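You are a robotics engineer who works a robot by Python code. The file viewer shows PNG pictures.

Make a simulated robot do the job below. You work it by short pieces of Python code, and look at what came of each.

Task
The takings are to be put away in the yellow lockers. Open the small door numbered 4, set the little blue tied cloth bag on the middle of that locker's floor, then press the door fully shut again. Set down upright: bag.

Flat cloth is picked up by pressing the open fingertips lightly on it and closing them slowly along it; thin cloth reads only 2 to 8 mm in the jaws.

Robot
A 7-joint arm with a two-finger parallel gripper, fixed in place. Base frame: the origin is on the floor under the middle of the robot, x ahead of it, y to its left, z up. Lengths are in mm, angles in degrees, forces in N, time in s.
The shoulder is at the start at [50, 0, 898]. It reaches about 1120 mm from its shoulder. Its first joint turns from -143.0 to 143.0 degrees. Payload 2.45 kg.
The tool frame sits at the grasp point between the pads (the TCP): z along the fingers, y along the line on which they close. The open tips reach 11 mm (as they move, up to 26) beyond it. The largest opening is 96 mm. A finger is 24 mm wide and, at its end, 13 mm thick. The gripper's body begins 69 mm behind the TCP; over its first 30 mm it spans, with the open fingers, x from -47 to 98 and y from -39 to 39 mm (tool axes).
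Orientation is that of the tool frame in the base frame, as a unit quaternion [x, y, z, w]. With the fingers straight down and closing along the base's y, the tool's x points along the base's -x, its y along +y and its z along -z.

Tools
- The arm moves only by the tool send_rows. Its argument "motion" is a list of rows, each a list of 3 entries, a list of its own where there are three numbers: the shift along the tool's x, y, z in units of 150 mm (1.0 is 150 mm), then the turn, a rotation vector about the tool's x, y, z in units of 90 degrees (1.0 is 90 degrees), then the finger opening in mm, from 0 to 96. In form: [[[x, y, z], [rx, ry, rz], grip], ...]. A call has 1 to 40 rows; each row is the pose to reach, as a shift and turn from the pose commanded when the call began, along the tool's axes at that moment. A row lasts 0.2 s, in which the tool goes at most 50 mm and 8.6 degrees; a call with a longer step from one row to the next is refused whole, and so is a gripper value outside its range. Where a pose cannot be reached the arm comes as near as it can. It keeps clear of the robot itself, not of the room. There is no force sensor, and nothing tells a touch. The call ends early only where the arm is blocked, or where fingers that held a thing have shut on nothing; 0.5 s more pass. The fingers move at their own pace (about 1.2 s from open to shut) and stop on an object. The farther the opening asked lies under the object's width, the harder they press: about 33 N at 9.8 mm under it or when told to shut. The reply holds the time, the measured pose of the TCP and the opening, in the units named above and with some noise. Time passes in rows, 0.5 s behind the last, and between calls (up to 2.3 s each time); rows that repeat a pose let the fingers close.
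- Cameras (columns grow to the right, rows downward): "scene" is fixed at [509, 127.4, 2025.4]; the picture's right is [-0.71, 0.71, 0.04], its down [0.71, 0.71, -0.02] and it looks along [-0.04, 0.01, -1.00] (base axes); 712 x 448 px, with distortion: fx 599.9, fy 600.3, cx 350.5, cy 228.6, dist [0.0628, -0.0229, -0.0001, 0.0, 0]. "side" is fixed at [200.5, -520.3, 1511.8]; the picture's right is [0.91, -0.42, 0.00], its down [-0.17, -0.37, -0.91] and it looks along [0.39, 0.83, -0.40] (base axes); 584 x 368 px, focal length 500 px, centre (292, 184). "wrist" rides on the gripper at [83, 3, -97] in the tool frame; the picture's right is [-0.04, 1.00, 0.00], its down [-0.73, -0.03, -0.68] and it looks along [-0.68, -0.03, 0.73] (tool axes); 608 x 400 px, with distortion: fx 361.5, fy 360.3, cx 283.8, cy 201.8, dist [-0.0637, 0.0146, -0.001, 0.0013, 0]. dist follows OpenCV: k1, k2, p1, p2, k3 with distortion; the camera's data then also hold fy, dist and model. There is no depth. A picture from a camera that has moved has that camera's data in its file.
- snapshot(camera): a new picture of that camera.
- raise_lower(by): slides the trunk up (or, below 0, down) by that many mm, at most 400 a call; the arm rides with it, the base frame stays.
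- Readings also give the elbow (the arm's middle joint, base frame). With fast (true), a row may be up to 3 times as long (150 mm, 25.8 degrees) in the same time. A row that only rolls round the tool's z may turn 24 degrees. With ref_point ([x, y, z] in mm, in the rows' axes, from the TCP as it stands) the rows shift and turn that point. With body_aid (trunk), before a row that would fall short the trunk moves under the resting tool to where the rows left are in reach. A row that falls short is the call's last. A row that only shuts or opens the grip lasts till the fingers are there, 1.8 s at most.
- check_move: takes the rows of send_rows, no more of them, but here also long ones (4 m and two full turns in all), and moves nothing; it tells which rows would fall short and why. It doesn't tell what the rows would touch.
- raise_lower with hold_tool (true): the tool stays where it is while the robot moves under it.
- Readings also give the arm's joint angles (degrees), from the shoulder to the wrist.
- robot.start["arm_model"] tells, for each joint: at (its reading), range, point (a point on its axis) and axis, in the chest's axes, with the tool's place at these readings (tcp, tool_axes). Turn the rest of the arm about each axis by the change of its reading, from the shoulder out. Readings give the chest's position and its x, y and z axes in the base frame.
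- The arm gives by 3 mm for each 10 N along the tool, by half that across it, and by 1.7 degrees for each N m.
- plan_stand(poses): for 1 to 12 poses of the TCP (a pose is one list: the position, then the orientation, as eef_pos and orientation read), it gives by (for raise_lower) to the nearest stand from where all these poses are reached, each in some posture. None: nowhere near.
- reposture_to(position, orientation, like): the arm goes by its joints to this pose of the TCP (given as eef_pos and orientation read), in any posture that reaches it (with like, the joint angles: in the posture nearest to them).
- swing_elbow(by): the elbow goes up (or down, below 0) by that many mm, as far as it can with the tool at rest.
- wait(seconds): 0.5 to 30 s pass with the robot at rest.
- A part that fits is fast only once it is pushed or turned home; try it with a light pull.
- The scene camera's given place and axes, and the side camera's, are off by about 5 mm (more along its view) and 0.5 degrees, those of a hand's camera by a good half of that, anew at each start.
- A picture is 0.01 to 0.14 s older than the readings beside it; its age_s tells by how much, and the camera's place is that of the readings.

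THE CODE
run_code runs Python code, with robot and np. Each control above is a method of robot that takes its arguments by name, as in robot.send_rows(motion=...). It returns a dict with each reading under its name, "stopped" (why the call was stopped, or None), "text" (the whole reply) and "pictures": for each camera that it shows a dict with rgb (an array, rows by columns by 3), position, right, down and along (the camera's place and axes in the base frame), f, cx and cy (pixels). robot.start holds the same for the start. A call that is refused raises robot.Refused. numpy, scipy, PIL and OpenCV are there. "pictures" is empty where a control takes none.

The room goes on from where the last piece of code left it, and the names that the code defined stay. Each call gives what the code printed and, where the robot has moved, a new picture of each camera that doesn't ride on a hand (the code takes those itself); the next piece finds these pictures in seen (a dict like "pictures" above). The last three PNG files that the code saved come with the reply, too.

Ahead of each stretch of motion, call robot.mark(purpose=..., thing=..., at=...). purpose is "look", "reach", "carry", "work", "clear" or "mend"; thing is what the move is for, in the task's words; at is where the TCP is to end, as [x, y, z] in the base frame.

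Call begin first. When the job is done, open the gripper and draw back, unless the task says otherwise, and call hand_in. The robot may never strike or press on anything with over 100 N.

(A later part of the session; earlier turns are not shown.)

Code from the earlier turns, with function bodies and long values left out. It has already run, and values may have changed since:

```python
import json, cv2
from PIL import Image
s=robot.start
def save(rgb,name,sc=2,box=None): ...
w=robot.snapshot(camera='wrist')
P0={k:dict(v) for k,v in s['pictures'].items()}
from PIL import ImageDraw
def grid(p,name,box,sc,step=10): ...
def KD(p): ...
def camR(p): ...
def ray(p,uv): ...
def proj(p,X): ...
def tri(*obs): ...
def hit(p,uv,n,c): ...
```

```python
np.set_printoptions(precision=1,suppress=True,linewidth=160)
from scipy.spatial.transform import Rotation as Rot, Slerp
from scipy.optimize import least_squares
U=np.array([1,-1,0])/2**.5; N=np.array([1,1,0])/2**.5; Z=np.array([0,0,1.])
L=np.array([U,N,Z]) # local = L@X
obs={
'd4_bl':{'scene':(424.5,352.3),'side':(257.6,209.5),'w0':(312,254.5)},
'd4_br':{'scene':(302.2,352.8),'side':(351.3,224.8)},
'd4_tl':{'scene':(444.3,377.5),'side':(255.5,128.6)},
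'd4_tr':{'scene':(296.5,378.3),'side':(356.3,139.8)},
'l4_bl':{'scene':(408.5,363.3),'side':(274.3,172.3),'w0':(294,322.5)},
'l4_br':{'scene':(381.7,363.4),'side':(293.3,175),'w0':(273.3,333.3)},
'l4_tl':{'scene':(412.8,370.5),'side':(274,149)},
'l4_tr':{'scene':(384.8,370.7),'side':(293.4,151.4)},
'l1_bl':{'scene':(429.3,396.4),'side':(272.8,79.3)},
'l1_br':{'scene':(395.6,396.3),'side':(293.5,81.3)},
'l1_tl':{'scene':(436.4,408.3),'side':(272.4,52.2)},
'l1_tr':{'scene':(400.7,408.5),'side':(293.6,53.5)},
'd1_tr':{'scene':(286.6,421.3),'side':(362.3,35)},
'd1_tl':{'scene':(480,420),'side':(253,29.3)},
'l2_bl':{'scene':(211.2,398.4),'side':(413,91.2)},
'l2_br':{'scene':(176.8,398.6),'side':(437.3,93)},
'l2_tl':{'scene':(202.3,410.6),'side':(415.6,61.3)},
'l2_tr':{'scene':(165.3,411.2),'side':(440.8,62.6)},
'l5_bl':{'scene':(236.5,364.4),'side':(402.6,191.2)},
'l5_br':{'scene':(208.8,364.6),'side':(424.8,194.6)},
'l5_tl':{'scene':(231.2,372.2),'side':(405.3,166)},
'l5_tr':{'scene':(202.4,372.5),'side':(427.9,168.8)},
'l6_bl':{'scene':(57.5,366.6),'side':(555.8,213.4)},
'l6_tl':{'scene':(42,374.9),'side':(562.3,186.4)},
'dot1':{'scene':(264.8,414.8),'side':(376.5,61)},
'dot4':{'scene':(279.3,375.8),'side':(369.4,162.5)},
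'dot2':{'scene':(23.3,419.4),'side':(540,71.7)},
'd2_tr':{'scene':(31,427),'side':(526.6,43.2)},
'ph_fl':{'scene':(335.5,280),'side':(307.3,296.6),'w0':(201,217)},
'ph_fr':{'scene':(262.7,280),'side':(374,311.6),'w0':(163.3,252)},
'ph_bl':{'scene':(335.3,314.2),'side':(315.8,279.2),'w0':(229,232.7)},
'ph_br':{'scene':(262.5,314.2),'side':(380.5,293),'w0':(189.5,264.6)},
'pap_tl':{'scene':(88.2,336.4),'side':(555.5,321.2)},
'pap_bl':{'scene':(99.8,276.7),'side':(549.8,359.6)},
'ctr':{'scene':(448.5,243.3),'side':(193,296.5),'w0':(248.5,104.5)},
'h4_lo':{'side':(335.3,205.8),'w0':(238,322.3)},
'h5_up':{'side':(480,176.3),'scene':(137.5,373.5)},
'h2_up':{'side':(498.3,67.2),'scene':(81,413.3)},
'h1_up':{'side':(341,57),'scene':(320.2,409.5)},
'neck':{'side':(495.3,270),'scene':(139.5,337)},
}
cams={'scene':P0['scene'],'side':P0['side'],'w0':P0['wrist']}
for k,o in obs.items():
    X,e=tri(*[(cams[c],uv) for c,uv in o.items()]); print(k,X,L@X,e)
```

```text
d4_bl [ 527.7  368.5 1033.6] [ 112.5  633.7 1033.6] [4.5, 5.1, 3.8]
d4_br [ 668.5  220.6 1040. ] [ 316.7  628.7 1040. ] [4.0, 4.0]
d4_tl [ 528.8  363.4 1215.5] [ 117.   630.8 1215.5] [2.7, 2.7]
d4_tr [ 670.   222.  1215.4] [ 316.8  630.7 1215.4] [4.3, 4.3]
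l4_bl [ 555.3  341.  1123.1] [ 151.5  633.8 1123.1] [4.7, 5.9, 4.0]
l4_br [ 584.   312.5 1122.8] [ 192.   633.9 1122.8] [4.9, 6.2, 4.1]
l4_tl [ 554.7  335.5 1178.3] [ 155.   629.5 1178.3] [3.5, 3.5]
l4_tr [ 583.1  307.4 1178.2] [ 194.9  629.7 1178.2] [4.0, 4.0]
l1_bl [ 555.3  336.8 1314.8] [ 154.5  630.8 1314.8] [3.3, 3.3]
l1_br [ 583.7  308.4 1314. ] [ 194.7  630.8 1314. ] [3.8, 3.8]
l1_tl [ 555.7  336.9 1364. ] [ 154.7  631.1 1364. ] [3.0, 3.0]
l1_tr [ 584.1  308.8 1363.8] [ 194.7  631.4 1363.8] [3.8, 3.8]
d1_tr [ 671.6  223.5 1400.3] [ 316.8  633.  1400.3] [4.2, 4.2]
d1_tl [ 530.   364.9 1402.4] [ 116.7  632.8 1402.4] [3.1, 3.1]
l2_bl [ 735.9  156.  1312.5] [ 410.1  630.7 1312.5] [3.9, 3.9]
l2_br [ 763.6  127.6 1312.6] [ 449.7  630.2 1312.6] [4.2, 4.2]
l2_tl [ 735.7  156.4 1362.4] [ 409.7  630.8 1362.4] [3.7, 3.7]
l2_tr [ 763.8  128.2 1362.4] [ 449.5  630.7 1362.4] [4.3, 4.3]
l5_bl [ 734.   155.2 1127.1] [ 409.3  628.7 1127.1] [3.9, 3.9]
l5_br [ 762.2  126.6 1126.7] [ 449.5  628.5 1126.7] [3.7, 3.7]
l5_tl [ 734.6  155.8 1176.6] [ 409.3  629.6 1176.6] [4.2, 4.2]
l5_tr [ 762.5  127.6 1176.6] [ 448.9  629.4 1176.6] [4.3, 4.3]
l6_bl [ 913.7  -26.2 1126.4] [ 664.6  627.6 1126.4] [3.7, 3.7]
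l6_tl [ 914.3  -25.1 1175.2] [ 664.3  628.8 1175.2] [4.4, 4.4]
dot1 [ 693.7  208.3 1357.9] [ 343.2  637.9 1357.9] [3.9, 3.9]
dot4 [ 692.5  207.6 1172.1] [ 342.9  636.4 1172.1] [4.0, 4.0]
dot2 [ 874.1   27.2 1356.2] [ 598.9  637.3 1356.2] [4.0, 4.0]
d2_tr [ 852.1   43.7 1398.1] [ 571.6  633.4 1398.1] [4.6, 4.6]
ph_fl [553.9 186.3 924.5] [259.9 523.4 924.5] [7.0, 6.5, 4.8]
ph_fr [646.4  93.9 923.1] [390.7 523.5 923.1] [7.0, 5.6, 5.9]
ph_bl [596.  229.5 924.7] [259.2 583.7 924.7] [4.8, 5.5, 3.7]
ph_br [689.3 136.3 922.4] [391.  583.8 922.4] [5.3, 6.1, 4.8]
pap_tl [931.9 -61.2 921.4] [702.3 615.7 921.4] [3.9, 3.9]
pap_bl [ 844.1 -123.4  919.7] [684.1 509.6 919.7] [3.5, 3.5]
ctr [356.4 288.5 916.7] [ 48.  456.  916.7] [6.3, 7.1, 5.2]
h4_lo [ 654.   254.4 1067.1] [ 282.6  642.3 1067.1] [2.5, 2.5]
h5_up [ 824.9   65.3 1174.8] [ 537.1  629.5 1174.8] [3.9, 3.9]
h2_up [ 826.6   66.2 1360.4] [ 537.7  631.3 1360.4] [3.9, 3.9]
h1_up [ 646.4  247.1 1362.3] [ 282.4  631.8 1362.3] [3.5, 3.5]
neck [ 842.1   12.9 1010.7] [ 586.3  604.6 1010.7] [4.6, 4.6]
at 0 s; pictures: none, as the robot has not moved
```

```python
def adj(p,d):
    R=camR(p); R2=R@Rot.from_rotvec(np.radians(d[3:])).as_matrix()
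    q=dict(p); q['position']=np.array(p['position'])+R@d[:3]; q['right'],q['down'],q['along']=R2.T
    return q
def kind(c): return 0 if c.startswith('scene') else 1 if c.startswith('side') else 2
plane_pts=[k for k in obs if k[0] in 'ld' and k[1].isdigit()]+['h5_up','h2_up','h1_up','h4_lo']
same_z=[['l4_bl','l4_br','l5_bl','l5_br','l6_bl'],['l4_tl','l4_tr','l5_tl','l5_tr','l6_tl'],['l1_bl','l1_br','l2_bl','l2_br'],['l1_tl','l1_tr','l2_tl','l2_tr'],['d4_bl','d4_br'],['d4_tl','d4_tr'],['d1_tl','d1_tr','d2_tr'],['ph_fl','ph_fr','ph_bl','ph_br'],['pap_tl','pap_bl','ctr'],['dot1','dot2']]
same_u=[['l4_bl','l4_tl','l1_bl','l1_tl'],['l4_br','l4_tr','l1_br','l1_tr'],['l5_bl','l5_tl','l2_bl','l2_tl'],['l5_br','l5_tr','l2_br','l2_tr'],['d4_bl','d4_tl','d1_tl'],['d4_br','d4_tr','d1_tr'],['dot1','dot4'],['h1_up','h4_lo']]
def BA(verbose=True):
    keys=list(obs); X0=np.array([tri(*[(cams[c],uv) for c,uv in obs[k].items()])[0] for k in keys]); ix={k:i for i,k in enumerate(keys)}
    wk=[c for c in cams if kind(c)==2]
    def unpack(x):
        D=x[:18].reshape(3,6); E=x[20:20+6*len(wk)].reshape(-1,6); X=x[20+6*len(wk):].reshape(-1,3)
        C={c:adj(cams[c],D[kind(c)]+(E[wk.index(c)] if c in wk else 0)) for c in cams}
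        return D,E,X,C
    def res(x):
        D,E,X,C=unpack(x); r=[]
        for c in cams:
            ks=[k for k in keys if c in obs[k]]
            if ks: r+=list(((proj(C[c],X[[ix[k] for k in ks]])-np.array([obs[k][c] for k in ks]))/0.6).ravel())
        r+=list((D/np.array([[4,4,7,.4,.4,.4],[4,4,7,.4,.4,.4],[2,2,3,.25,.25,.25]])).ravel())
        r+=list((E/np.array([.5,.5,.5,.1,.1,.1])).ravel())
        a=np.radians(x[18]); n=np.array([np.cos(a),np.sin(a),0]); u=np.array([np.sin(a),-np.cos(a),0])
        r+=[(X[ix[k]]@n-x[19])/0.5 for k in plane_pts]
        for g in same_z:
            v=X[[ix[k] for k in g],2]; r+=list((v-v.mean())/0.4)
        for g in same_u:
            v=X[[ix[k] for k in g]]@u; r+=list((v-v.mean())/0.4)
        return np.array(r)
    x0=np.r_[np.zeros(18),45,631,np.zeros(6*len(wk)),X0.ravel()]
    so=least_squares(res,x0,loss='soft_l1',f_scale=1.5,x_scale='jac')
    D,E,X,C=unpack(so.x)
    print('cost',so.cost,'yaw,off',so.x[18],so.x[19]); print(np.round(D,2).tolist())
    if verbose:
        for k in keys: print(k,L@X[ix[k]],{c:np.round(proj(C[c],X[ix[k]])[0]-obs[k][c],1).tolist() for c in obs[k]})
    return D,C,{k:L@X[ix[k]] for k in keys}
D,C,PT=BA()
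for uv in [(318,253.5),(398,303),(380,293)]: print('side bottom',L@hit(C['w0'],uv,Z,PT['d4_bl'][2]))
for uv in [(347,269),(390,249)]: print('wall/counter',L@hit(C['w0'],uv,Z,PT['ctr'][2]))
for uv in [(331.6,168),(331.2,185),(330.5,208)]: print('handle',L@hit(C['side'],uv,U,PT['h1_up'][0]))
for uv in [(219.5,325),(215.8,350)]: print('handle w',L@hit(C['w0'],uv,U,PT['h1_up'][0]))
```

```text
cost 22.40016573070377 yaw,off 45.03116457654819 638.1427764045694
[[-1.01, -1.97, -2.17, -0.6, -0.07, -0.12], [-1.1, 0.19, 1.38, -0.25, -0.15, -0.15], [0.34, 0.19, 0.68, -0.07, -0.09, -0.07]]
d4_bl [ 112.7  638.3 1029.7] {'scene': [-0.1, -0.4], 'side': [0.5, -0.5], 'w0': [-0.0, -0.0]}
d4_br [ 315.2  638.5 1029.8] {'scene': [0.1, -0.3], 'side': [-0.1, 0.2]}
d4_tl [ 113.   638.3 1208.2] {'scene': [0.7, -0.4], 'side': [0.4, -0.3]}
d4_tr [ 315.1  638.5 1208.3] {'scene': [-0.2, -0.3], 'side': [-0.3, 0.2]}
l4_bl [ 151.3  638.1 1119.5] {'scene': [-0.1, -0.0], 'side': [0.1, 0.1], 'w0': [0.3, -0.0]}
l4_br [ 191.7  638.2 1119.5] {'scene': [-0.1, -0.0], 'side': [-0.1, 0.1], 'w0': [0.3, 0.0]}
l4_tl [ 151.3  638.1 1169.7] {'scene': [0.2, 0.2], 'side': [0.1, 0.0]}
l4_tr [ 191.7  638.2 1169.7] {'scene': [-0.1, 0.2], 'side': [-0.2, 0.1]}
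l1_bl [ 151.2  638.1 1307.7] {'scene': [-0.1, 0.1], 'side': [0.3, 0.2]}
l1_br [ 191.7  638.1 1307.6] {'scene': [-0.2, 0.3], 'side': [-0.1, -0.0]}
l1_tl [ 151.3  638.1 1357.7] {'scene': [0.3, 0.2], 'side': [0.3, 0.0]}
l1_tr [ 191.6  638.1 1357.8] {'scene': [-0.2, 0.2], 'side': [-0.2, 0.0]}
d1_tr [ 315.1  638.6 1396.2] {'scene': [-0.3, -0.4], 'side': [-0.3, -0.3]}
d1_tl [ 112.8  638.5 1396.3] {'scene': [-0.1, -0.5], 'side': [-0.0, 0.0]}
l2_bl [ 409.1  638.3 1307.7] {'scene': [0.3, 0.2], 'side': [-0.0, -0.1]}
l2_br [ 449.2  638.2 1307.7] {'scene': [0.0, 0.4], 'side': [-0.2, 0.1]}
l2_tl [ 409.   638.2 1357.8] {'scene': [0.2, 0.3], 'side': [0.3, 0.1]}
l2_tr [ 449.1  638.2 1357.8] {'scene': [-0.2, 0.4], 'side': [-0.1, 0.4]}
l5_bl [ 409.   638.3 1119.4] {'scene': [0.0, 0.1], 'side': [0.2, -0.1]}
l5_br [ 449.2  638.3 1119.4] {'scene': [0.4, 0.2], 'side': [0.1, -0.2]}
l5_tl [ 408.9  638.4 1169.7] {'scene': [-0.2, -0.0], 'side': [0.0, 0.1]}
l5_tr [ 449.   638.4 1169.7] {'scene': [-0.3, 0.0], 'side': [-0.0, 0.2]}
l6_bl [ 667.   638.4 1119.5] {'scene': [0.2, 0.3], 'side': [0.2, 0.1]}
l6_tl [ 666.1  638.5 1169.7] {'scene': [-0.3, 0.1], 'side': [-0.3, 0.1]}
dot1 [ 341.8  644.7 1353.1] {'scene': [0.1, -0.0], 'side': [0.0, -0.0]}
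dot4 [ 341.7  645.2 1164.8] {'scene': [-0.0, -0.0], 'side': [0.1, 0.0]}
dot2 [ 599.5  644.9 1353.1] {'scene': [0.2, 0.0], 'side': [0.2, -0.0]}
d2_tr [ 571.4  639.  1396.2] {'scene': [-0.3, -1.0], 'side': [-0.4, -0.4]}
ph_fl [261.  527.9 919.6] {'scene': [-0.7, 0.4], 'side': [-0.4, -0.2], 'w0': [-0.1, -0.6]}
ph_fr [392.1 527.8 919.6] {'scene': [0.5, 0.5], 'side': [0.2, 0.1], 'w0': [-0.7, 0.0]}
ph_bl [260.2 588.7 919.7] {'scene': [-0.2, -0.6], 'side': [0.3, -0.1], 'w0': [0.7, -0.2]}
ph_br [392.3 588.5 919.5] {'scene': [0.4, -0.5], 'side': [0.2, 0.0], 'w0': [0.2, 0.8]}
pap_tl [706.4 628.6 909.6] {'scene': [0.0, 0.1], 'side': [-0.0, 0.2]}
pap_bl [687.7 520.3 909.5] {'scene': [-0.1, -0.2], 'side': [-0.0, -0.3]}
ctr [ 47.9 459.8 909.6] {'scene': [0.2, 0.4], 'side': [-0.6, 0.8], 'w0': [-0.1, 0.5]}
h4_lo [ 280.4  638.5 1067.2] {'side': [-0.2, -0.4], 'w0': [-0.6, -0.3]}
h5_up [ 537.8  638.5 1168.8] {'side': [0.1, -0.1], 'scene': [0.1, -0.2]}
h2_up [ 538.   638.5 1357.1] {'side': [0.2, -0.1], 'scene': [0.2, -0.1]}
h1_up [ 280.5  638.4 1357.1] {'side': [0.2, -0.1], 'scene': [0.1, -0.1]}
neck [ 588.2  615.5 1001.4] {'side': [-0.4, 0.1], 'scene': [-0.4, 0.0]}
side bottom [ 105.5  643.  1029.7]
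side bottom [ 106.   837.1 1029.7]
side bottom [ 107.9  789.8 1029.7]
wall/counter [197.4 835.8 909.6]
wall/counter [100.2 848.5 909.6]
handle [ 280.5  602.1 1161.4]
handle [ 280.5  603.6 1126.3]
handle [ 280.5  604.7 1077.5]
handle w [ 280.5  606.6 1084.2]
handle w [ 280.5  606.1 1123.6]
at 0 s; pictures: none, as the robot has not moved
```

```python
AM=s['arm_model']; q0=np.array(AM['at']); RNG=np.array(AM['range']); 
APT=np.array(AM['point']); AAX=np.array(AM['axis']); TCP0=np.array(AM['tcp']); TAX=np.array(AM['tool_axes']).T
chest0=np.array(s['chest position'])
def fk(q,chest=chest0,full=False):
    R=np.eye(3); t=np.zeros(3); pts=[]
    for i in range(7):
        pts.append(R@APT[i]+t+chest)
        Ri=cv2.Rodrigues(AAX[i]*np.radians(q[i]-q0[i]))[0]
        t=t+R@(APT[i]-Ri@APT[i]); R=R@Ri
    p=R@TCP0+t+chest
    return (p,R@TAX,np.array(pts)) if full else (p,R@TAX)
def B(x): return L.T@np.array(x,float)
def ori(yaw,pitch=0,up=True):
    # yaw: from +N toward +U ; pitch down
    a=np.radians(yaw); b=np.radians(pitch); h=np.cos(a)*N+np.sin(a)*U
    z=np.cos(b)*h-np.sin(b)*Z; x=np.sin(b)*h+np.cos(b)*Z
    if not up: x=-x
    return np.array([x,np.cross(z,x),z]).T
GAIN=np.linalg.norm(AAX,axis=1)
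def ik(p,R,qi,chest=chest0,w=0.02):
    def r(q):
        pp,RR=fk(q,chest)
        return np.r_[pp-p,Rot.from_matrix(R.T@RR).as_rotvec()*200,w*(q-qi)*GAIN]
    so=least_squares(r,np.clip(qi,RNG[:,0]+.01,RNG[:,1]-.01),bounds=(RNG[:,0],RNG[:,1]))
    return so.x,np.linalg.norm(so.fun[:6])
rs=np.random.RandomState(0)
tests={'handle':((280,600,1118),0,0),'open':((78,472,1118),65,0),'bag':((585,612,968),0,3),'bag60':((585,612,968),50,3),'in':((215,742,1096),0,3),'pre':((215,520,1100),0,3),'round':((150,380,1118),50,0)}
for up in (True,False):
  for k,(x,ya,pi) in tests.items():
    sols=[]
    for t in range(14):
        q,e=ik(B(x),ori(ya,pi,up),rs.uniform(RNG[:,0],RNG[:,1])*.7)
        if e<1: sols.append(q)
    print(k,'camera up' if up else 'camera down')
    for q in sorted(sols,key=lambda q:q[4])[::2]: print('   ',q, 'elbow',L@fk(q,full=True)[2][3])
print(robot.plan_stand(poses=[list(B(x))+list(Rot.from_matrix(ori(ya,pi)).as_quat()) for x,ya,pi in tests.values()])['text'])
```

```text
handle camera up
    [ -13.5   35.6   -3.4  -15.4 -146.9  -16.9  -24.6] elbow [185.1 343.  910.5]
    [ -41.7   35.9   16.2  -14.2 -130.8  -15.9  -26.8] elbow [178.6 330.6 916.8]
    [ -45.2    8.6   31.8   21.3  -72.5   -8.  -170. ] elbow [ 248.3  245.5 1298.9]
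    [   1.4   13.6  -21.8   21.7  -15.2  -18.5 -139. ] elbow [ 128.3  361.8 1292.5]
    [  12.4   11.1  -34.    19.7   -3.   -17.4 -127.2] elbow [  97.5  348.5 1256.8]
    [-24.2  14.9  34.8  32.  113.8  18.  -29.1] elbow [ 329.6  179.1 1206.9]
open camera up
    [-78.1  15.4  -8.1  30.8 -68.2  27.6 -12.9] elbow [-217.   287.5 1303.7]
    [-81.   12.6  36.   25.2  25.9 -36.2 132.9] elbow [  88.9  347.7 1227.1]
    [-81.   12.6  36.   25.2  25.9 -36.2 132.9] elbow [  88.8  347.7 1227.1]
    [-38.9   9.3 -25.4  31.2 102.2 -16.1 160.7] elbow [-132.2  291.6 1331.5]
bag camera up
bag60 camera up
    [  27.6   29.3  -25.3    8.6 -132.2   13.1  -37.1] elbow [ 267.4  310.  1026.9]
    [  19.    31.5  -21.    -2.   -78.3    9.6 -105.2] elbow [246.8 324.8 990.7]
    [ -31.    26.7   17.6    1.3  -13.8    2.  -172. ] elbow [ 253.8  349.5 1076.3]
    [-35.6  30.   21.9  -4.6   8.4   7.3 172. ] elbow [ 249.4  325.8 1016.3]
    [-28.1  30.1  22.5  -0.6  67.4   4.3 112.7] elbow [ 288.2  289.8 1014.3]
    [15.9 32.  -5.5 -0.7 95.2 -0.  83.7] elbow [335.7 260.5 977.9]
    [-16.1  32.4  14.9  -0.3 106.9   3.   76.1] elbow [301.7 277.7 972.5]
in camera up
    [ -30.4   33.5   -0.3   -7.7 -148.1   -9.   -29.9] elbow [119.9 389.2 948.8]
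    [ -67.1   15.8   26.6   11.9  -78.8   -5.8 -137.5] elbow [ 103.3  373.6 1237.4]
    [  15.    13.5  -36.     8.6    0.9   -3.3 -134.4] elbow [ 112.7  352.7 1216.8]
    [ 35.5  18.7 -34.6   0.6  69.6   5.1 142.8] elbow [ 246.   306.1 1159.7]
    [ 35.5  21.4 -33.1   2.5 100.4   5.5 102.7] elbow [ 260.1  303.5 1129.2]
    [-55.4  16.4  36.   20.7 116.2  14.6  -0.6] elbow [ 215.8  310.2 1181.6]
pre camera up
    [-35.5   6.8  36.   27.3 -53.4  -8.1 156.2] elbow [ 289.2  175.1 1286.6]
    [-35.5   6.8  36.   27.3 -53.4  -8.1 156.2] elbow [ 289.2  175.1 1286.6]
    [ -13.    14.1  -10.3   29.   -18.9  -24.3 -159.5] elbow [ 134.9  364.4 1322.4]
    [   2.7   10.7  -36.    26.9    4.2  -23.6 -127. ] elbow [  31.4  351.2 1247.7]
round camera up
    [ -32.5   10.2  -25.5   37.    56.4  -18.9 -150.6] elbow [-101.   317.6 1320.1]
    [ -33.     9.6  -27.1   36.8   57.1  -17.6 -150.3] elbow [-113.8  307.1 1317.6]
    [ -35.1    7.5  -33.3   36.3   59.7  -12.5 -148.8] elbow [-156.3  266.2 1299.4]
handle camera down
    [ -12.9   35.6   -3.8  -15.4 -147.2  -16.9  155.4] elbow [184.9 342.9 910.5]
    [-41.5  10.2  27.1  21.8 -65.5  -9.8  10.9] elbow [ 243.   263.3 1310.7]
    [ -8.1  14.5 -11.3  22.7 -24.8 -18.4  32. ] elbow [ 157.5  360.7 1313.9]
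open camera down
    [-54.8  12.9 -36.   25.8 -29.6  22.2 136.3] elbow [-235.9  214.7 1223.2]
    [-64.5  15.4  17.2  29.2  53.2 -34.3 -22.3] elbow [  52.4  386.2 1280.9]
    [-49.1  14.1  -3.6  30.8  75.6 -27.1 -12.2] elbow [ -24.7  372.7 1332.8]
    [-44.8  12.8 -11.1  31.   83.6 -23.5 -12.8] elbow [ -60.4  351.4 1342.4]
    [-38.9   9.2 -25.7  31.2 102.8 -15.9 -19.5] elbow [-133.8  290.1 1330.6]
    [-38.1   8.  -30.3  31.5 110.9 -13.4 -23.7] elbow [-155.4  267.5 1315.9]
bag camera down
bag60 camera down
    [-30.3  29.5  12.2  -0.9 -54.9   4.5  54.1] elbow [ 221.8  368.9 1025.1]
    [-10.9  25.    7.6   6.   12.3  -2.3 -16.1] elbow [ 305.9  329.5 1116.6]
    [  1.8  25.1  -0.4   6.6  25.   -3.1 -24.3] elbow [ 324.2  317.  1117.2]
    [-34.1  29.   23.6  -2.3  29.4   5.4 -31. ] elbow [ 266.1  312.6 1031.5]
    [ 13.8  25.7  -7.5   5.7  39.9  -3.  -35.9] elbow [ 338.1  297.8 1102. ]
in camera down
    [-70.9  15.8  28.7  11.  -85.2  -5.7  47.2] elbow [  94.3  372.2 1227.4]
    [-13.7  16.9 -15.   14.6 -19.7  -8.   36.3] elbow [ 106.5  395.1 1262. ]
    [ -4.9  16.2 -22.2  13.5 -13.4  -7.1  39.9] elbow [ 102.   386.  1250.1]
    [-50.4  32.9  23.  -17.   44.3  22.7 -14.5] elbow [177.6 345.4 971.3]
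    [ 35.6  17.4 -36.    0.1  57.6   4.9 -21. ] elbow [ 234.5  307.4 1169.4]
pre camera down
    [-35.5   6.8  35.8  27.3 -53.3  -8.1 -23.6] elbow [ 289.   176.  1287.3]
    [-33.4   9.4  26.9  28.1 -47.4 -12.7 -15. ] elbow [ 270.3  225.8 1321.4]
    [-12.7  14.1 -10.7  29.  -18.5 -24.4  21. ] elbow [ 133.1  365.  1321.5]
    [  2.7  10.7 -36.   26.9   4.2 -23.6  53. ] elbow [  31.4  351.2 1247.6]
round camera down
    [-32.5  10.2 -25.4  37.   56.4 -19.   29.3] elbow [-100.8  317.9 1320.1]
    [-34.4   8.1 -31.6  36.4  59.  -13.9  30.7] elbow [-145.3  278.  1305.8]
    [-36.1   6.9 -35.3  36.1  60.6 -10.9  31.8] elbow [-168.2  252.5 1290.5]
by: None
at 0 s; pictures: scene, side
```

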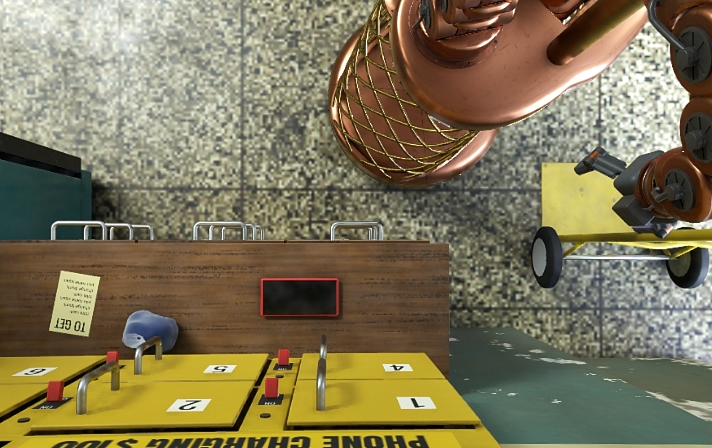

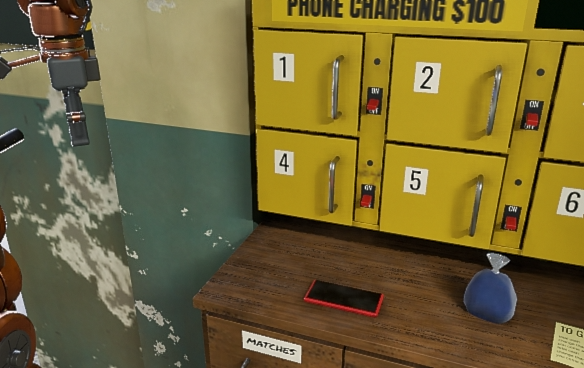

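```python
def snap(c,n=6):
    ps=[robot.snapshot(camera=c)['pictures'][c] for i in range(n)]
    p=dict(ps[-1]); p['rgb']=np.mean([np.asarray(a['rgb'],float) for a in ps],0)
    for k in ('position','right','down','along'): p[k]=np.mean([a[k] for a in ps],0)
    return p
A0={c:snap(c) for c in ('scene','side','wrist')}
grid(A0['scene'],'a.png',(105,295,195,370),14)
grid(A0['side'],'b.png',(0,0,130,160),7)
grid(A0['scene'],'c.png',(520,90,712,300),6)
for ya in range(10,100,10):
    out=[]
    for dz in (80,0,-80,-160):
        best=min([ik(B((582,610,958)),ori(ya,7),np.array(qi,float),chest0+[0,0,dz],w=.002) for qi in ([10,28,-10,3,-78,8,-105],[-20,28,15,3,-20,-8,-150],[20,25,-20,3,-100,-8,-100])],key=lambda t:t[1])
        out.append((np.round(best[0]).astype(int).tolist(),round(best[1],1)))
    print(ya,out)
```

```text
10 [([10, 31, -8, 3, -79, -8, -108], np.float64(35.9)), ([10, 29, -8, 3, -84, -9, -99], np.float64(18.1)), ([11, 27, -8, 4, -90, -10, -91], np.float64(8.0)), ([10, 24, -8, 4, -96, -10, -82], np.float64(5.9))]
20 [([8, 31, -8, 2, -72, -5, -112], np.float64(19.2)), ([9, 29, -8, 3, -81, -6, -101], np.float64(0.0)), ([29, 27, -22, 3, -89, -4, -85], np.float64(0.0)), ([17, 21, -15, 8, -72, -6, -97], np.float64(0.0))]
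30 [([6, 31, -8, 2, -61, -2, -121], np.float64(5.4)), ([26, 30, -22, 2, -91, 1, -90], np.float64(0.0)), ([36, 26, -29, 4, -86, 2, -82], np.float64(0.0)), ([35, 21, -29, 6, -78, 1, -79], np.float64(0.0))]
40 [([-7, 30, 1, 2, -31, 0, -149], np.float64(0.0)), ([-15, 25, 7, 6, -36, -2, -148], np.float64(0.0)), ([-14, 22, 6, 8, -39, -1, -147], np.float64(0.0)), ([33, 20, -31, 7, -73, 5, -77], np.float64(0.0))]
50 [([-11, 34, 1, -6, -36, 8, -144], np.float64(0.7)), ([24, 30, -25, 2, -89, 10, -88], np.float64(0.0)), ([-34, 22, 18, 4, -33, 4, -161], np.float64(0.0)), ([-32, 19, 17, 5, -37, 5, -161], np.float64(0.0))]
60 [([-8, 31, -4, 10, -136, 15, -31], np.float64(4.6)), ([14, 30, -20, 2, -88, 14, -87], np.float64(0.0)), ([21, 25, -27, 5, -78, 14, -81], np.float64(0.0)), ([14, 20, -23, 9, -73, 13, -79], np.float64(0.0))]
70 [([-9, 31, -6, 8, -116, 16, -47], np.float64(22.6)), ([-9, 29, -8, 5, -95, 16, -74], np.float64(5.1)), ([5, 26, -17, 5, -79, 17, -86], np.float64(0.0)), ([0, 22, -15, 7, -73, 17, -89], np.float64(0.0))]
80 [([-10, 31, -8, 5, -99, 18, -64], np.float64(41.3)), ([-10, 29, -8, 3, -87, 19, -81], np.float64(23.8)), ([-10, 27, -8, 2, -78, 20, -95], np.float64(13.4)), ([-10, 24, -8, 1, -71, 21, -107], np.float64(10.7))]
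90 [([-11, 31, -8, 4, -90, 20, -73], np.float64(60.8)), ([-11, 29, -8, 3, -84, 21, -83], np.float64(44.3)), ([-11, 27, -8, 2, -79, 22, -93], np.float64(34.9)), ([-11, 24, -8, 2, -74, 23, -103], np.float64(32.6))]
at 0 s; pictures: a.png, b.png, c.png
```

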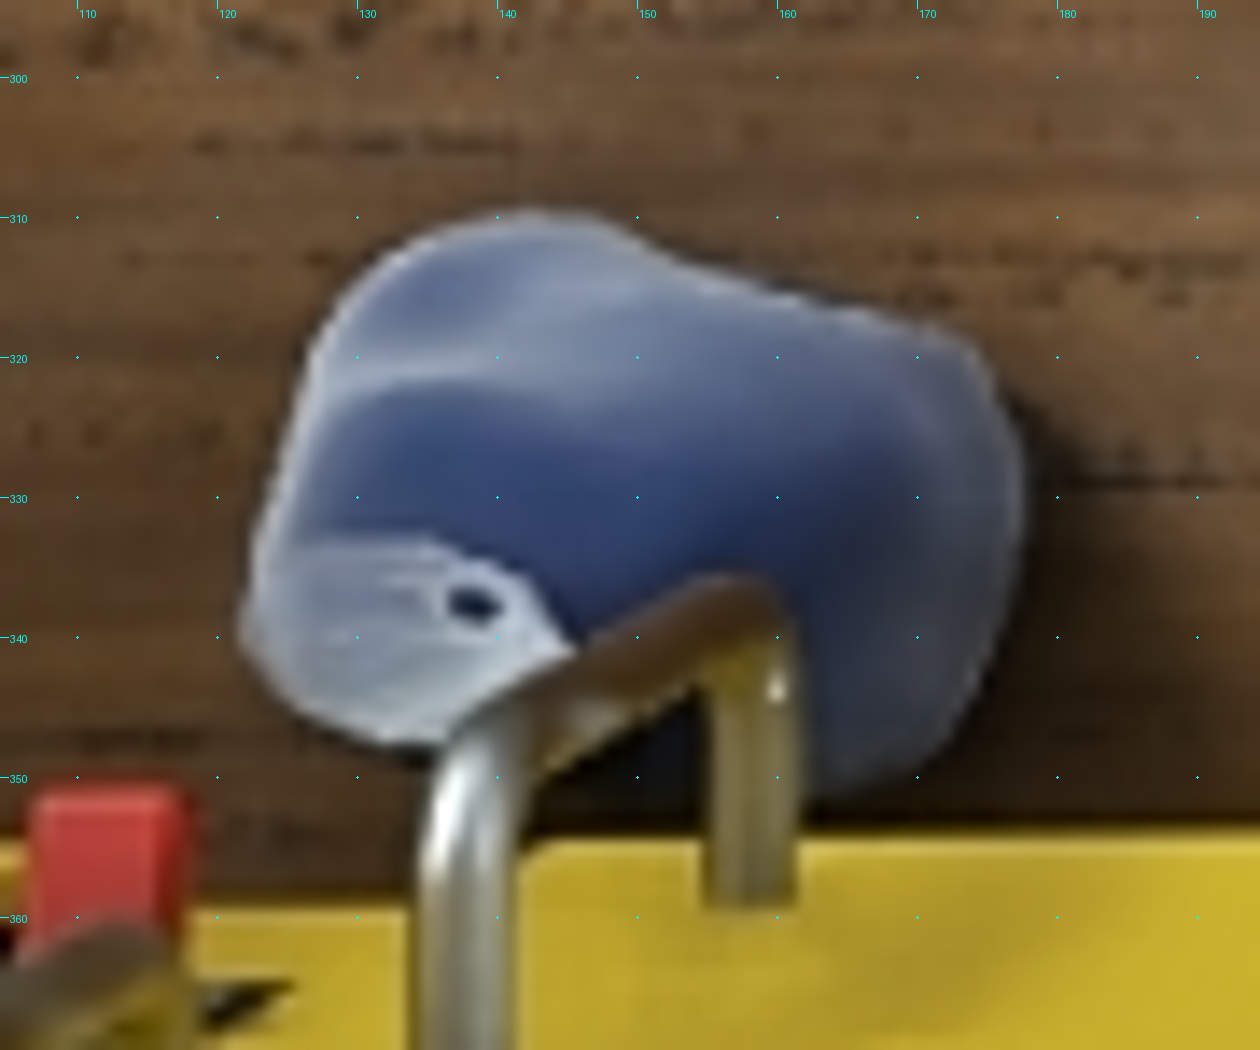

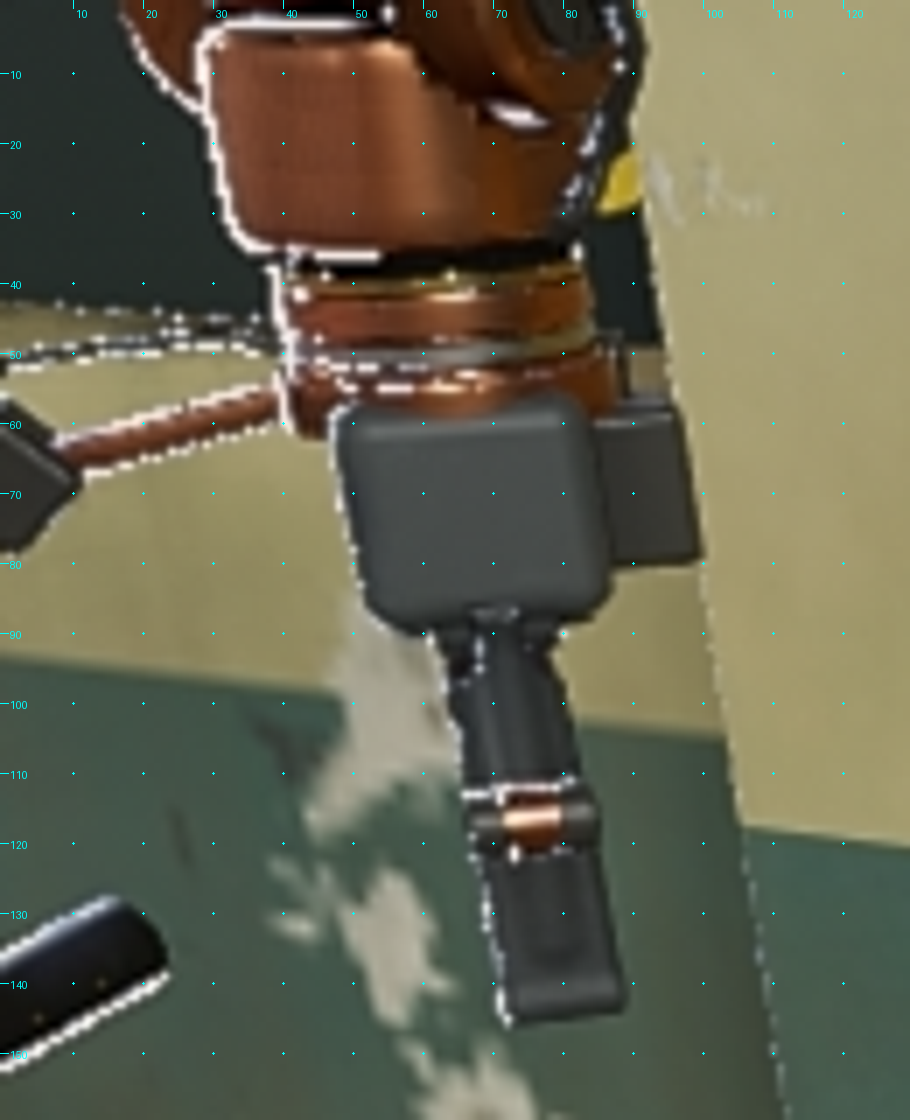

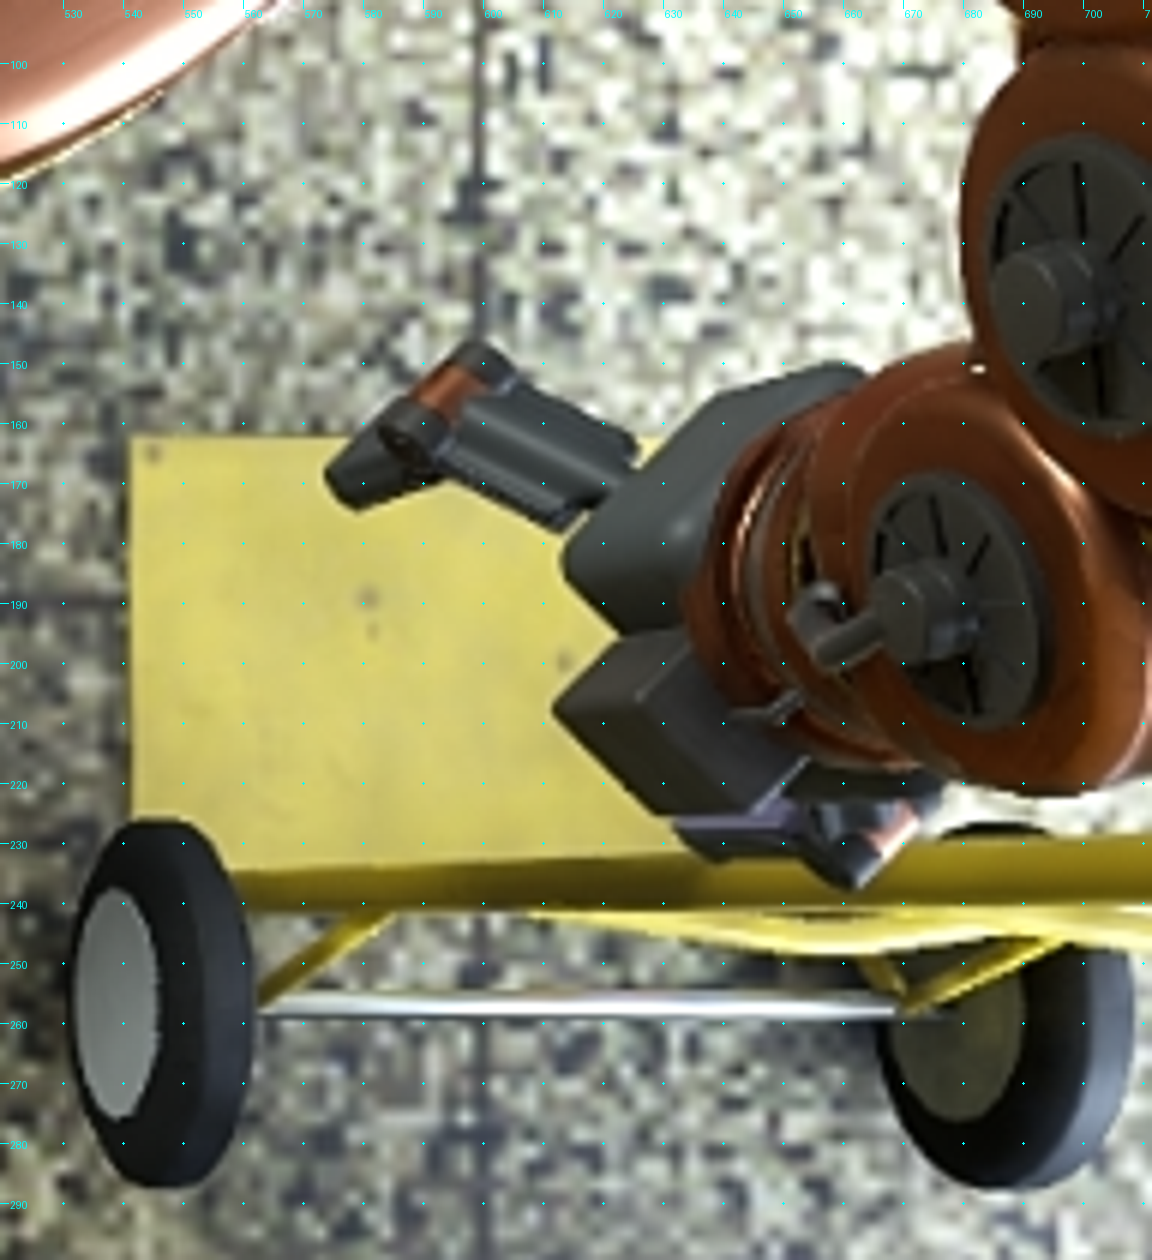

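```python
sil_sc=[(143,309.5),(136,311),(130,315),(126.5,320),(123,332),(164,351.5),(170,349.5),(174,344),(177.7,331),(177,324),(174,319),(165,316.3),(154,313.2),(148,310.3)]
for z in (930,945):
    Q=np.array([L@hit(C['scene'],uv,Z,z) for uv in sil_sc]); print(z); print(Q[:,:2].T)
pc=np.array([582,610,950.])
vd=ray(C['side'],(490,295))[1].copy(); vd[2]=0; vd/=np.linalg.norm(vd); print('view dir',L@vd*100)
sil_sd=[(463,300),(464,292),(468,283),(473,275),(480,270),(487,268),(503,272.5),(508,276),(512,285),(516.5,298),(515,308),(513,316),(507,321),(499,323),(485,319.5),(470,313.5),(465,307),(486,253.5),(492,252),(502,254.5),(509.5,260),(495,269)]
for uv in sil_sd: print(uv,L@hit(C['side'],uv,vd,vd@B(pc)))
p0=np.array(s['eef_pos']); R0=Rot.from_quat(s['orientation']).as_matrix()
for nm,uv,y in [('box lo',(99.3,79.5),-12),('box hi',(96.5,57),-12),('body',(52,85),-30),('body',(86.5,82),-30),('cam',(11,68.3),-15),('cam',(2,78),-15),('cam',(1,56),0),('tip',(72,146),-52),('tip',(88.5,143.5),-52),('knuckle',(76,116),-62),('flange',(42,60),0),('flange',(88,55),0)]:
    print(nm,R0.T@(hit(C['side'],uv,R0[:,1],R0[:,1]@p0+y)-p0))
for nm,uv,x in [('kn L out',(35,262),12),('kn R out',(550,246),12),('kn L c',(62,251),14),('kn R c',(520,238),14),('padL tip',(152,153),11),('padL base',(98,243),11),('padR tip',(421,143),11),('padR base',(472,233),11)]:
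    print(nm,R0.T@(hit(C['w0'],uv,R0[:,0],R0[:,0]@p0+x)-p0))
print('truck',L@hit(C['scene'],(541,162),Z,5),L@hit(C['scene'],(547,257),Z,100))
for u in (-400,-450): print('truck handle',L@hit(C['side'],(20,133),U,u))
```

```text
930
[[604.2 616.4 626.7 632.7 638.5 566.4 555.9 549.  542.8 544.2 549.5 565.4 584.8 595.4]
 [578.2 580.8 587.9 596.7 618.  653.4 649.9 640.2 617.1 604.6 595.6 590.7 585.  579.7]]
945
[[599.6 611.6 621.9 627.8 633.5 562.4 552.  545.2 539.1 540.4 545.7 561.4 580.5 591. ]
 [576.5 579.  585.9 594.7 615.6 650.6 647.2 637.6 614.8 602.4 593.6 588.7 583.1 577.9]]
view dir [ 9.5 99.6  0. ]
(463, 300) [543.6 613.7 925. ]
(464, 292) [542.9 613.7 943.1]
(468, 283) [547.1 613.3 964.7]
(473, 275) [553.2 612.7 984.2]
(480, 270) [563.3 611.8 998.1]
(487, 268) [ 574.2  610.7 1005.6]
(503, 272.5) [ 601.3  608.2 1004. ]
(508, 276) [610.4 607.3 999.3]
(512, 285) [619.7 606.4 982.9]
(516.5, 298) [631.3 605.3 958.5]
(515, 308) [632.5 605.2 936.7]
(513, 316) [632.2 605.2 918.6]
(507, 321) [624.3 606.  904.4]
(499, 323) [612.  607.1 895.3]
(485, 319.5) [587.4 609.5 894.7]
(470, 313.5) [559.9 612.1 899. ]
(465, 307) [549.2 613.1 910.6]
(486, 253.5) [ 568.2  611.3 1034.4]
(492, 252) [ 577.3  610.4 1040.1]
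(502, 254.5) [ 594.   608.9 1039.5]
(509.5, 260) [ 607.5  607.6 1031.9]
(495, 269) [ 587.4  609.5 1007.3]
box lo [-43.1 -12.  -81.6]
box hi [ -44.2  -12.  -116.9]
body [ 26.3 -30.  -83.2]
body [-22.8 -30.  -83.1]
cam [  76.8  -15.  -109.8]
cam [ 91.3 -15.  -96.8]
cam [  87.2    0.  -126.1]
tip [ 14.8 -52.    9.3]
tip [ -9.6 -52.    8.8]
knuckle [  1.4 -62.  -40.2]
flange [  33.8    0.  -116.2]
flange [ -32.9    0.  -118.9]
kn L out [ 12.  -65.3 -42. ]
kn R out [ 12.   65.9 -41.3]
kn L c [ 14.  -57.6 -40.1]
kn R c [ 14.   58.  -40.1]
padL tip [ 11.  -47.5   7.1]
padL base [ 11.  -51.1 -35. ]
padR tip [11.  47.   7.2]
padR base [ 11.   48.7 -35.2]
truck [-446.3  191.7    5. ] [-431.6  510.7  100. ]
truck handle [-400.  538. 1170.]
truck handle [-450.   580.  1151.3]
at 0 s; pictures: none, as the robot has not moved
```

```python
for q in ([-30.4,33.5,-0.3,-7.7,-148.1,-9,-29.9],[-13.7,16.9,-15,14.6,-19.7,-8,36.3],[0,0,0,0,0,0,0]):
    p,R,pts=fk(np.array(q,float),full=True); print(L@p,(L@R[:,2])*100); print((pts@L.T))
def rows_from(poses,grips,p,R):
    out=[]
    for (pp,RR),g in zip(poses,grips):
        out.append([list(map(float,R.T@(pp-p)/150)),list(map(float,np.degrees(Rot.from_matrix(R.T@RR).as_rotvec())/90)),float(g)])
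    return out
ps=[(B((270,500,1140)),ori(5,20,False)),(B((280,600,1118)),ori(5,20,False))]
r=robot.check_move(motion=rows_from(ps,[50,50],p0,R0)); print(r)
```

```text
[ 215.3  741.7 1095.2] [ 0.2 99.9 -5.2]
[[  35.1   34.8  897.8]
 [  36.7   41.  1122. ]
 [  66.8  174.7 1096.7]
 [ 119.9  388.7  948. ]
 [ 135.7  452.1  972.1]
 [ 215.   530.4 1106.2]
 [ 215.1  590.3 1103.1]]
[ 213.9  742.6 1097.1] [-0.3 99.9 -4.9]
[[  35.1   34.8  897.8]
 [  38.5   40.3 1122. ]
 [  90.6  134.7 1210.3]
 [ 106.1  395.1 1262. ]
 [ 122.7  457.6 1236.1]
 [ 214.5  531.2 1107.4]
 [ 214.3  591.2 1104.5]]
[ 188.8  194.8 1922.2] [  0.   0. 100.]
[[  35.1   34.8  897.8]
 [  39.7   39.3 1122. ]
 [  36.4   42.5 1261.3]
 [ 111.4  117.5 1505.2]
 [ 111.4  117.5 1574.8]
 [ 188.8  194.9 1710.6]
 [ 188.8  194.9 1770.6]]
{'stopped': None, 'text': 'every row is in reach', 'every row is in reach': '', 'pictures': {}}
at 0 s; pictures: scene, side
```

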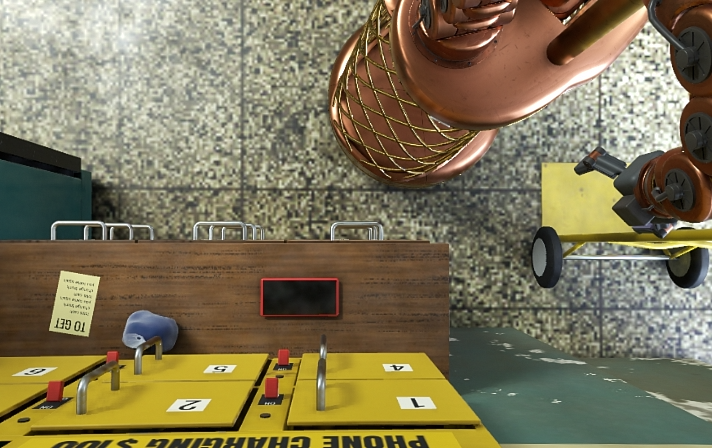

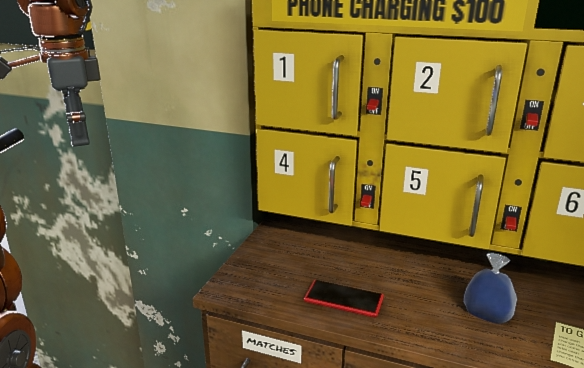

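```python
HIN=np.array([113.,640.])
def doorpt(th,a,b,z):
    # a along door from hinge, b out from hinge plane; th opening angle
    t=np.radians(th); e=np.array([np.cos(t),-np.sin(t)]); o=np.array([-np.sin(t),-np.cos(t)])
    return np.r_[HIN+a*e+b*o,z]
def armpts(q,chest):
    p,R,pts=fk(q,chest,True); ch=np.vstack([pts[1:],p-110*R[:,2]])@L.T
    return np.vstack([np.linspace(a,b,10) for a,b in zip(ch[:-1],ch[1:])])
def boxd(X,lo,hi): return np.linalg.norm(np.maximum(0,np.maximum(np.array(lo)-X,X-np.array(hi))),axis=1).min()
def doord(X,th):
    t=np.radians(th); e=np.array([np.cos(t),-np.sin(t)]); o=np.array([-np.sin(t),-np.cos(t)])
    Y=np.c_[(X[:,:2]-HIN)@e,(X[:,:2]-HIN)@o,X[:,2]]
    return boxd(Y,(0,-3,1030),(202,2,1208))
def clear(q,chest,th=90):
    X=armpts(q,chest); return round(doord(X,th)),round(boxd(X,(48,455,0),(1200,850,912)))
def ik5(p,R,j5,chest,qi):
    idx=[0,1,2,3,5,6]
    def full(x): q=np.zeros(7); q[idx]=x; q[4]=j5; return q
    def r(x):
        pp,RR=fk(full(x),chest); return np.r_[pp-p,cv2.Rodrigues(R.T@RR)[0].ravel()*200]
    lo=RNG[idx,0].copy();hi=RNG[idx,1].copy(); lo[-1]=-400;hi[-1]=400
    so=least_squares(r,np.clip(np.array(qi,float)[idx],lo+.1,hi-.1),bounds=(lo,hi),max_nfev=40)
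    q=full(so.x); q[6]=(q[6]+180)%360-180
    return q,np.linalg.norm(so.fun)
def manifold(x,ya,pi,dz,up=True,th=90,j5s=range(-150,151,30)):
    ch=chest0+[0,0,dz]
    for j5 in j5s:
        found=[]
        for qi in ([-10,15,0,20,0,-15,180*up-j5],[20,20,-25,10,0,10,180*up-j5],[-40,15,25,20,0,0,180*up-j5]):
            q,e=ik5(B(x),ori(ya,pi,up),j5,ch,qi)
            if e<1 and not any(np.abs(q-f).max()<2 for f in found):
                found.append(q); print('   ',np.round(q).astype(int),'elbow',np.round(L@fk(q,ch,True)[2][3]),'door,counter',clear(q,ch,th))
for dz in (-90,-180):
    for k,(x,ya,pi) in {'in':((215,737,1098),0,3),'in-12':((215,737,1098),-12,3),'pre':((245,580,1104),-12,3),'bag':((580,613,968),68,5),'lift':((470,540,1040),40,5)}.items():
        print(dz,k); manifold(x,ya,pi,dz)
```

```text
-90 in
    [ -81   11   34   10 -120   -3 -112] elbow [  85.  343. 1172.] door,counter (6, 192)
    [ -67   11   26   13  -90   -3 -132] elbow [ 112.  343. 1211.] door,counter (20, 192)
    [ -48   13   13   15  -60   -5 -141] elbow [ 117.  359. 1239.] door,counter (21, 192)
    [ -15   14  -15   15  -30   -6 -129] elbow [  83.  373. 1225.] door,counter (0, 192)
    [ 37  11 -35   0  60   7 175] elbow [ 218.  297. 1154.] door,counter (99, 192)
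    [ 36  13 -33   2  90   7 137] elbow [ 237.  297. 1145.] door,counter (99, 192)
    [-56  12  36  21 120  11  -6] elbow [ 217.  295. 1140.] door,counter (98, 192)
    [ 38  14 -34   5 120   7 103] elbow [ 242.  295. 1128.] door,counter (99, 192)
    [-18  14  -1  28 150  21  14] elbow [ 182.  342. 1248.] door,counter (89, 192)
-90 in-12
    [ -71   15   29    9 -120  -10 -100] elbow [  97.  368. 1148.] door,counter (4, 192)
    [  27   24  -36   -1 -120   -5  -42] elbow [ 192.  336. 1000.] door,counter (83, 110)
    [ -53   14   17   14  -90   -8 -119] elbow [ 127.  366. 1207.] door,counter (24, 192)
    [ -28   15   -2   15  -60  -10 -122] elbow [ 118.  382. 1220.] door,counter (17, 192)
    [-47  14  31  12  60  16  69] elbow [ 234.  302. 1148.] door,counter (122, 192)
    [ 32  20 -28  -5  60  14 154] elbow [ 283.  302. 1071.] door,counter (122, 192)
    [-33  16  21  19  90  15  43] elbow [ 256.  307. 1173.] door,counter (122, 192)
    [ 32  18 -28   1  90  12 123] elbow [ 280.  299. 1103.] door,counter (122, 192)
    [-14  15   4  23 120  19  32] elbow [ 240.  326. 1219.] door,counter (122, 192)
    [ 34  17 -30   6 120  13  93] elbow [ 264.  298. 1119.] door,counter (122, 192)
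    [ 34  12 -35  12 150  18  73] elbow [ 212.  306. 1149.] door,counter (122, 192)
-90 pre
    [  15   32  -23  -14 -150  -20  -21] elbow [210. 342. 899.] door,counter (141, 84)
    [ -43    5   29   24  -90   -6 -151] elbow [ 243.  203. 1267.] door,counter (152, 198)
    [ -26   10    7   25  -60  -15 -147] elbow [ 183.  286. 1303.] door,counter (138, 198)
    [   1   10  -23   23  -30  -21 -124] elbow [  99.  340. 1245.] door,counter (63, 198)
    [-18  12  31  30  90  14   4] elbow [ 332.  154. 1180.] door,counter (152, 198)
    [ 10  10  -6  32 120  29  22] elbow [ 239.  247. 1304.] door,counter (152, 198)
    [ 20   6 -30  32 150  37  55] elbow [ 111.  309. 1250.] door,counter (136, 198)
-90 bag
    [-28  26   5   4 -90  13 -89] elbow [ 193.  404. 1007.] door,counter (87, 66)
    [  3  24 -17   9 -90  16 -69] elbow [ 216.  381. 1035.] door,counter (113, 66)
    [ -25   28    5   -4  -60   16 -127] elbow [200. 395. 961.] door,counter (115, 66)
    [  -6   29   -8   -7  -60   18 -129] elbow [218. 379. 937.] door,counter (139, 60)
    [11 25 -7  5 90 -8 96] elbow [ 327.  311. 1018.] door,counter (242, 66)
    [-28  27  19   3  90  -4  85] elbow [280. 326. 987.] door,counter (189, 66)
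-90 lift
    [   0   13   -4   20    0   -9 -174] elbow [ 241.  298. 1256.] door,counter (190, 138)
-180 in
    [ -81    8   33   11 -150   -1  -86] elbow [  91.  329. 1111.] door,counter (14, 192)
    [  23   21  -32    0 -150   -5   -4] elbow [203. 345. 963.] door,counter (92, 76)
    [ -71    9   26   14 -120    0 -106] elbow [ 105.  325. 1150.] door,counter (21, 192)
    [ -57   11   16   15  -90   -2 -118] elbow [ 103.  334. 1178.] door,counter (18, 192)
    [ -32   12   -2   15  -60   -4 -117] elbow [  82.  351. 1187.] door,counter (6, 192)
    [-56   9  31   9  30  11  99] elbow [ 196.  294. 1118.] door,counter (99, 192)
    [  34   14  -32   -8   30   15 -159] elbow [ 241.  301. 1053.] door,counter (99, 192)
    [-47  11  27  14  60   9  75] elbow [ 219.  293. 1120.] door,counter (99, 192)
    [ 33  10 -30  -1  60  10 178] elbow [ 215.  293. 1113.] door,counter (99, 192)
    [-46  12  27  17  90   8  40] elbow [ 224.  293. 1111.] door,counter (99, 186)
    [ 32  10 -29   4  90   9 142] elbow [ 216.  293. 1122.] door,counter (99, 192)
    [-49  11  29  21 120   9   6] elbow [ 216.  293. 1112.] door,counter (99, 182)
    [ 33   9 -30   7 120  10 112] elbow [ 208.  293. 1119.] door,counter (99, 192)
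    [ 33   6 -35  12 150  14  91] elbow [ 164.  299. 1120.] door,counter (96, 192)
-180 in-12
    [ -61   12   22   13 -120   -7  -95] elbow [ 115.  349. 1133.] door,counter (24, 192)
    [  19   21  -30    0 -120   -7  -34] elbow [197. 354. 971.] door,counter (92, 83)
    [ -42   13    8   15  -90   -8 -105] elbow [ 115.  356. 1164.] door,counter (19, 192)
    [ 26  15 -36   2 -90  -5 -48] elbow [ 181.  335. 1013.] door,counter (73, 121)
    [-10  13 -16  13 -60  -9 -98] elbow [  99.  364. 1142.] door,counter (7, 192)
    [-59  11  32   5  30  20 104] elbow [ 186.  310. 1091.] door,counter (122, 192)
    [-36  13  21  12  60  15  85] elbow [ 234.  300. 1126.] door,counter (122, 192)
    [ 25  18 -22  -5  60  16 161] elbow [ 279.  308. 1042.] door,counter (122, 187)
    [-21  14  10  17  90  15  65] elbow [ 241.  302. 1151.] door,counter (122, 192)
    [ 27  15 -23   2  90  14 129] elbow [ 264.  299. 1086.] door,counter (122, 192)
    [  1  13  -9  19 120  19  62] elbow [ 207.  312. 1172.] door,counter (122, 192)
    [ 28  13 -25   9 120  15  98] elbow [ 236.  299. 1111.] door,counter (122, 192)
-180 pre
    [ -49    0   32   25 -120    0 -125] elbow [ 243.  157. 1188.] door,counter (152, 198)
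    [ -40    4   20   24  -90   -6 -134] elbow [ 204.  196. 1239.] door,counter (152, 198)
    [ -19    8   -2   23  -60  -15 -127] elbow [ 130.  272. 1252.] door,counter (118, 198)
    [  10    6  -29   20  -30  -20 -102] elbow [  69.  316. 1165.] door,counter (75, 198)
    [-31   5  34  19  30  13  79] elbow [ 292.  141. 1135.] door,counter (152, 198)
    [-21   8  29  23  60  13  54] elbow [ 303.  144. 1152.] door,counter (152, 198)
    [-10   9  19  28  90  16  30] elbow [ 297.  154. 1193.] door,counter (152, 198)
    [ 72  10 -34 -10  90  13 170] elbow [ 330.  146. 1086.] door,counter (152, 198)
    [ 76   7 -36  -6 120  12 141] elbow [ 316.  143. 1101.] door,counter (152, 198)
-180 bag
    [-12  21  -6  10 -90  15 -77] elbow [ 203.  392. 1020.] door,counter (99, 66)
    [-24  22   3   7 -90  14 -89] elbow [ 197.  398. 1007.] door,counter (93, 66)
    [ -30   24    8   -2  -60   15 -132] elbow [196. 401. 959.] door,counter (112, 66)
    [  13   22  -22    2  -60   19 -106] elbow [231. 360. 975.] door,counter (138, 66)
    [ 5 21 -3  8 90 -8 95] elbow [ 319.  313. 1015.] door,counter (233, 66)
    [-28  23  19   5  90  -5  77] elbow [282. 326. 967.] door,counter (198, 64)
-180 lift
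    [-32   6  33  16   0  -1 120] elbow [ 289.  164. 1135.] door,counter (226, 138)
at 0 s; pictures: none, as the robot has not moved
```

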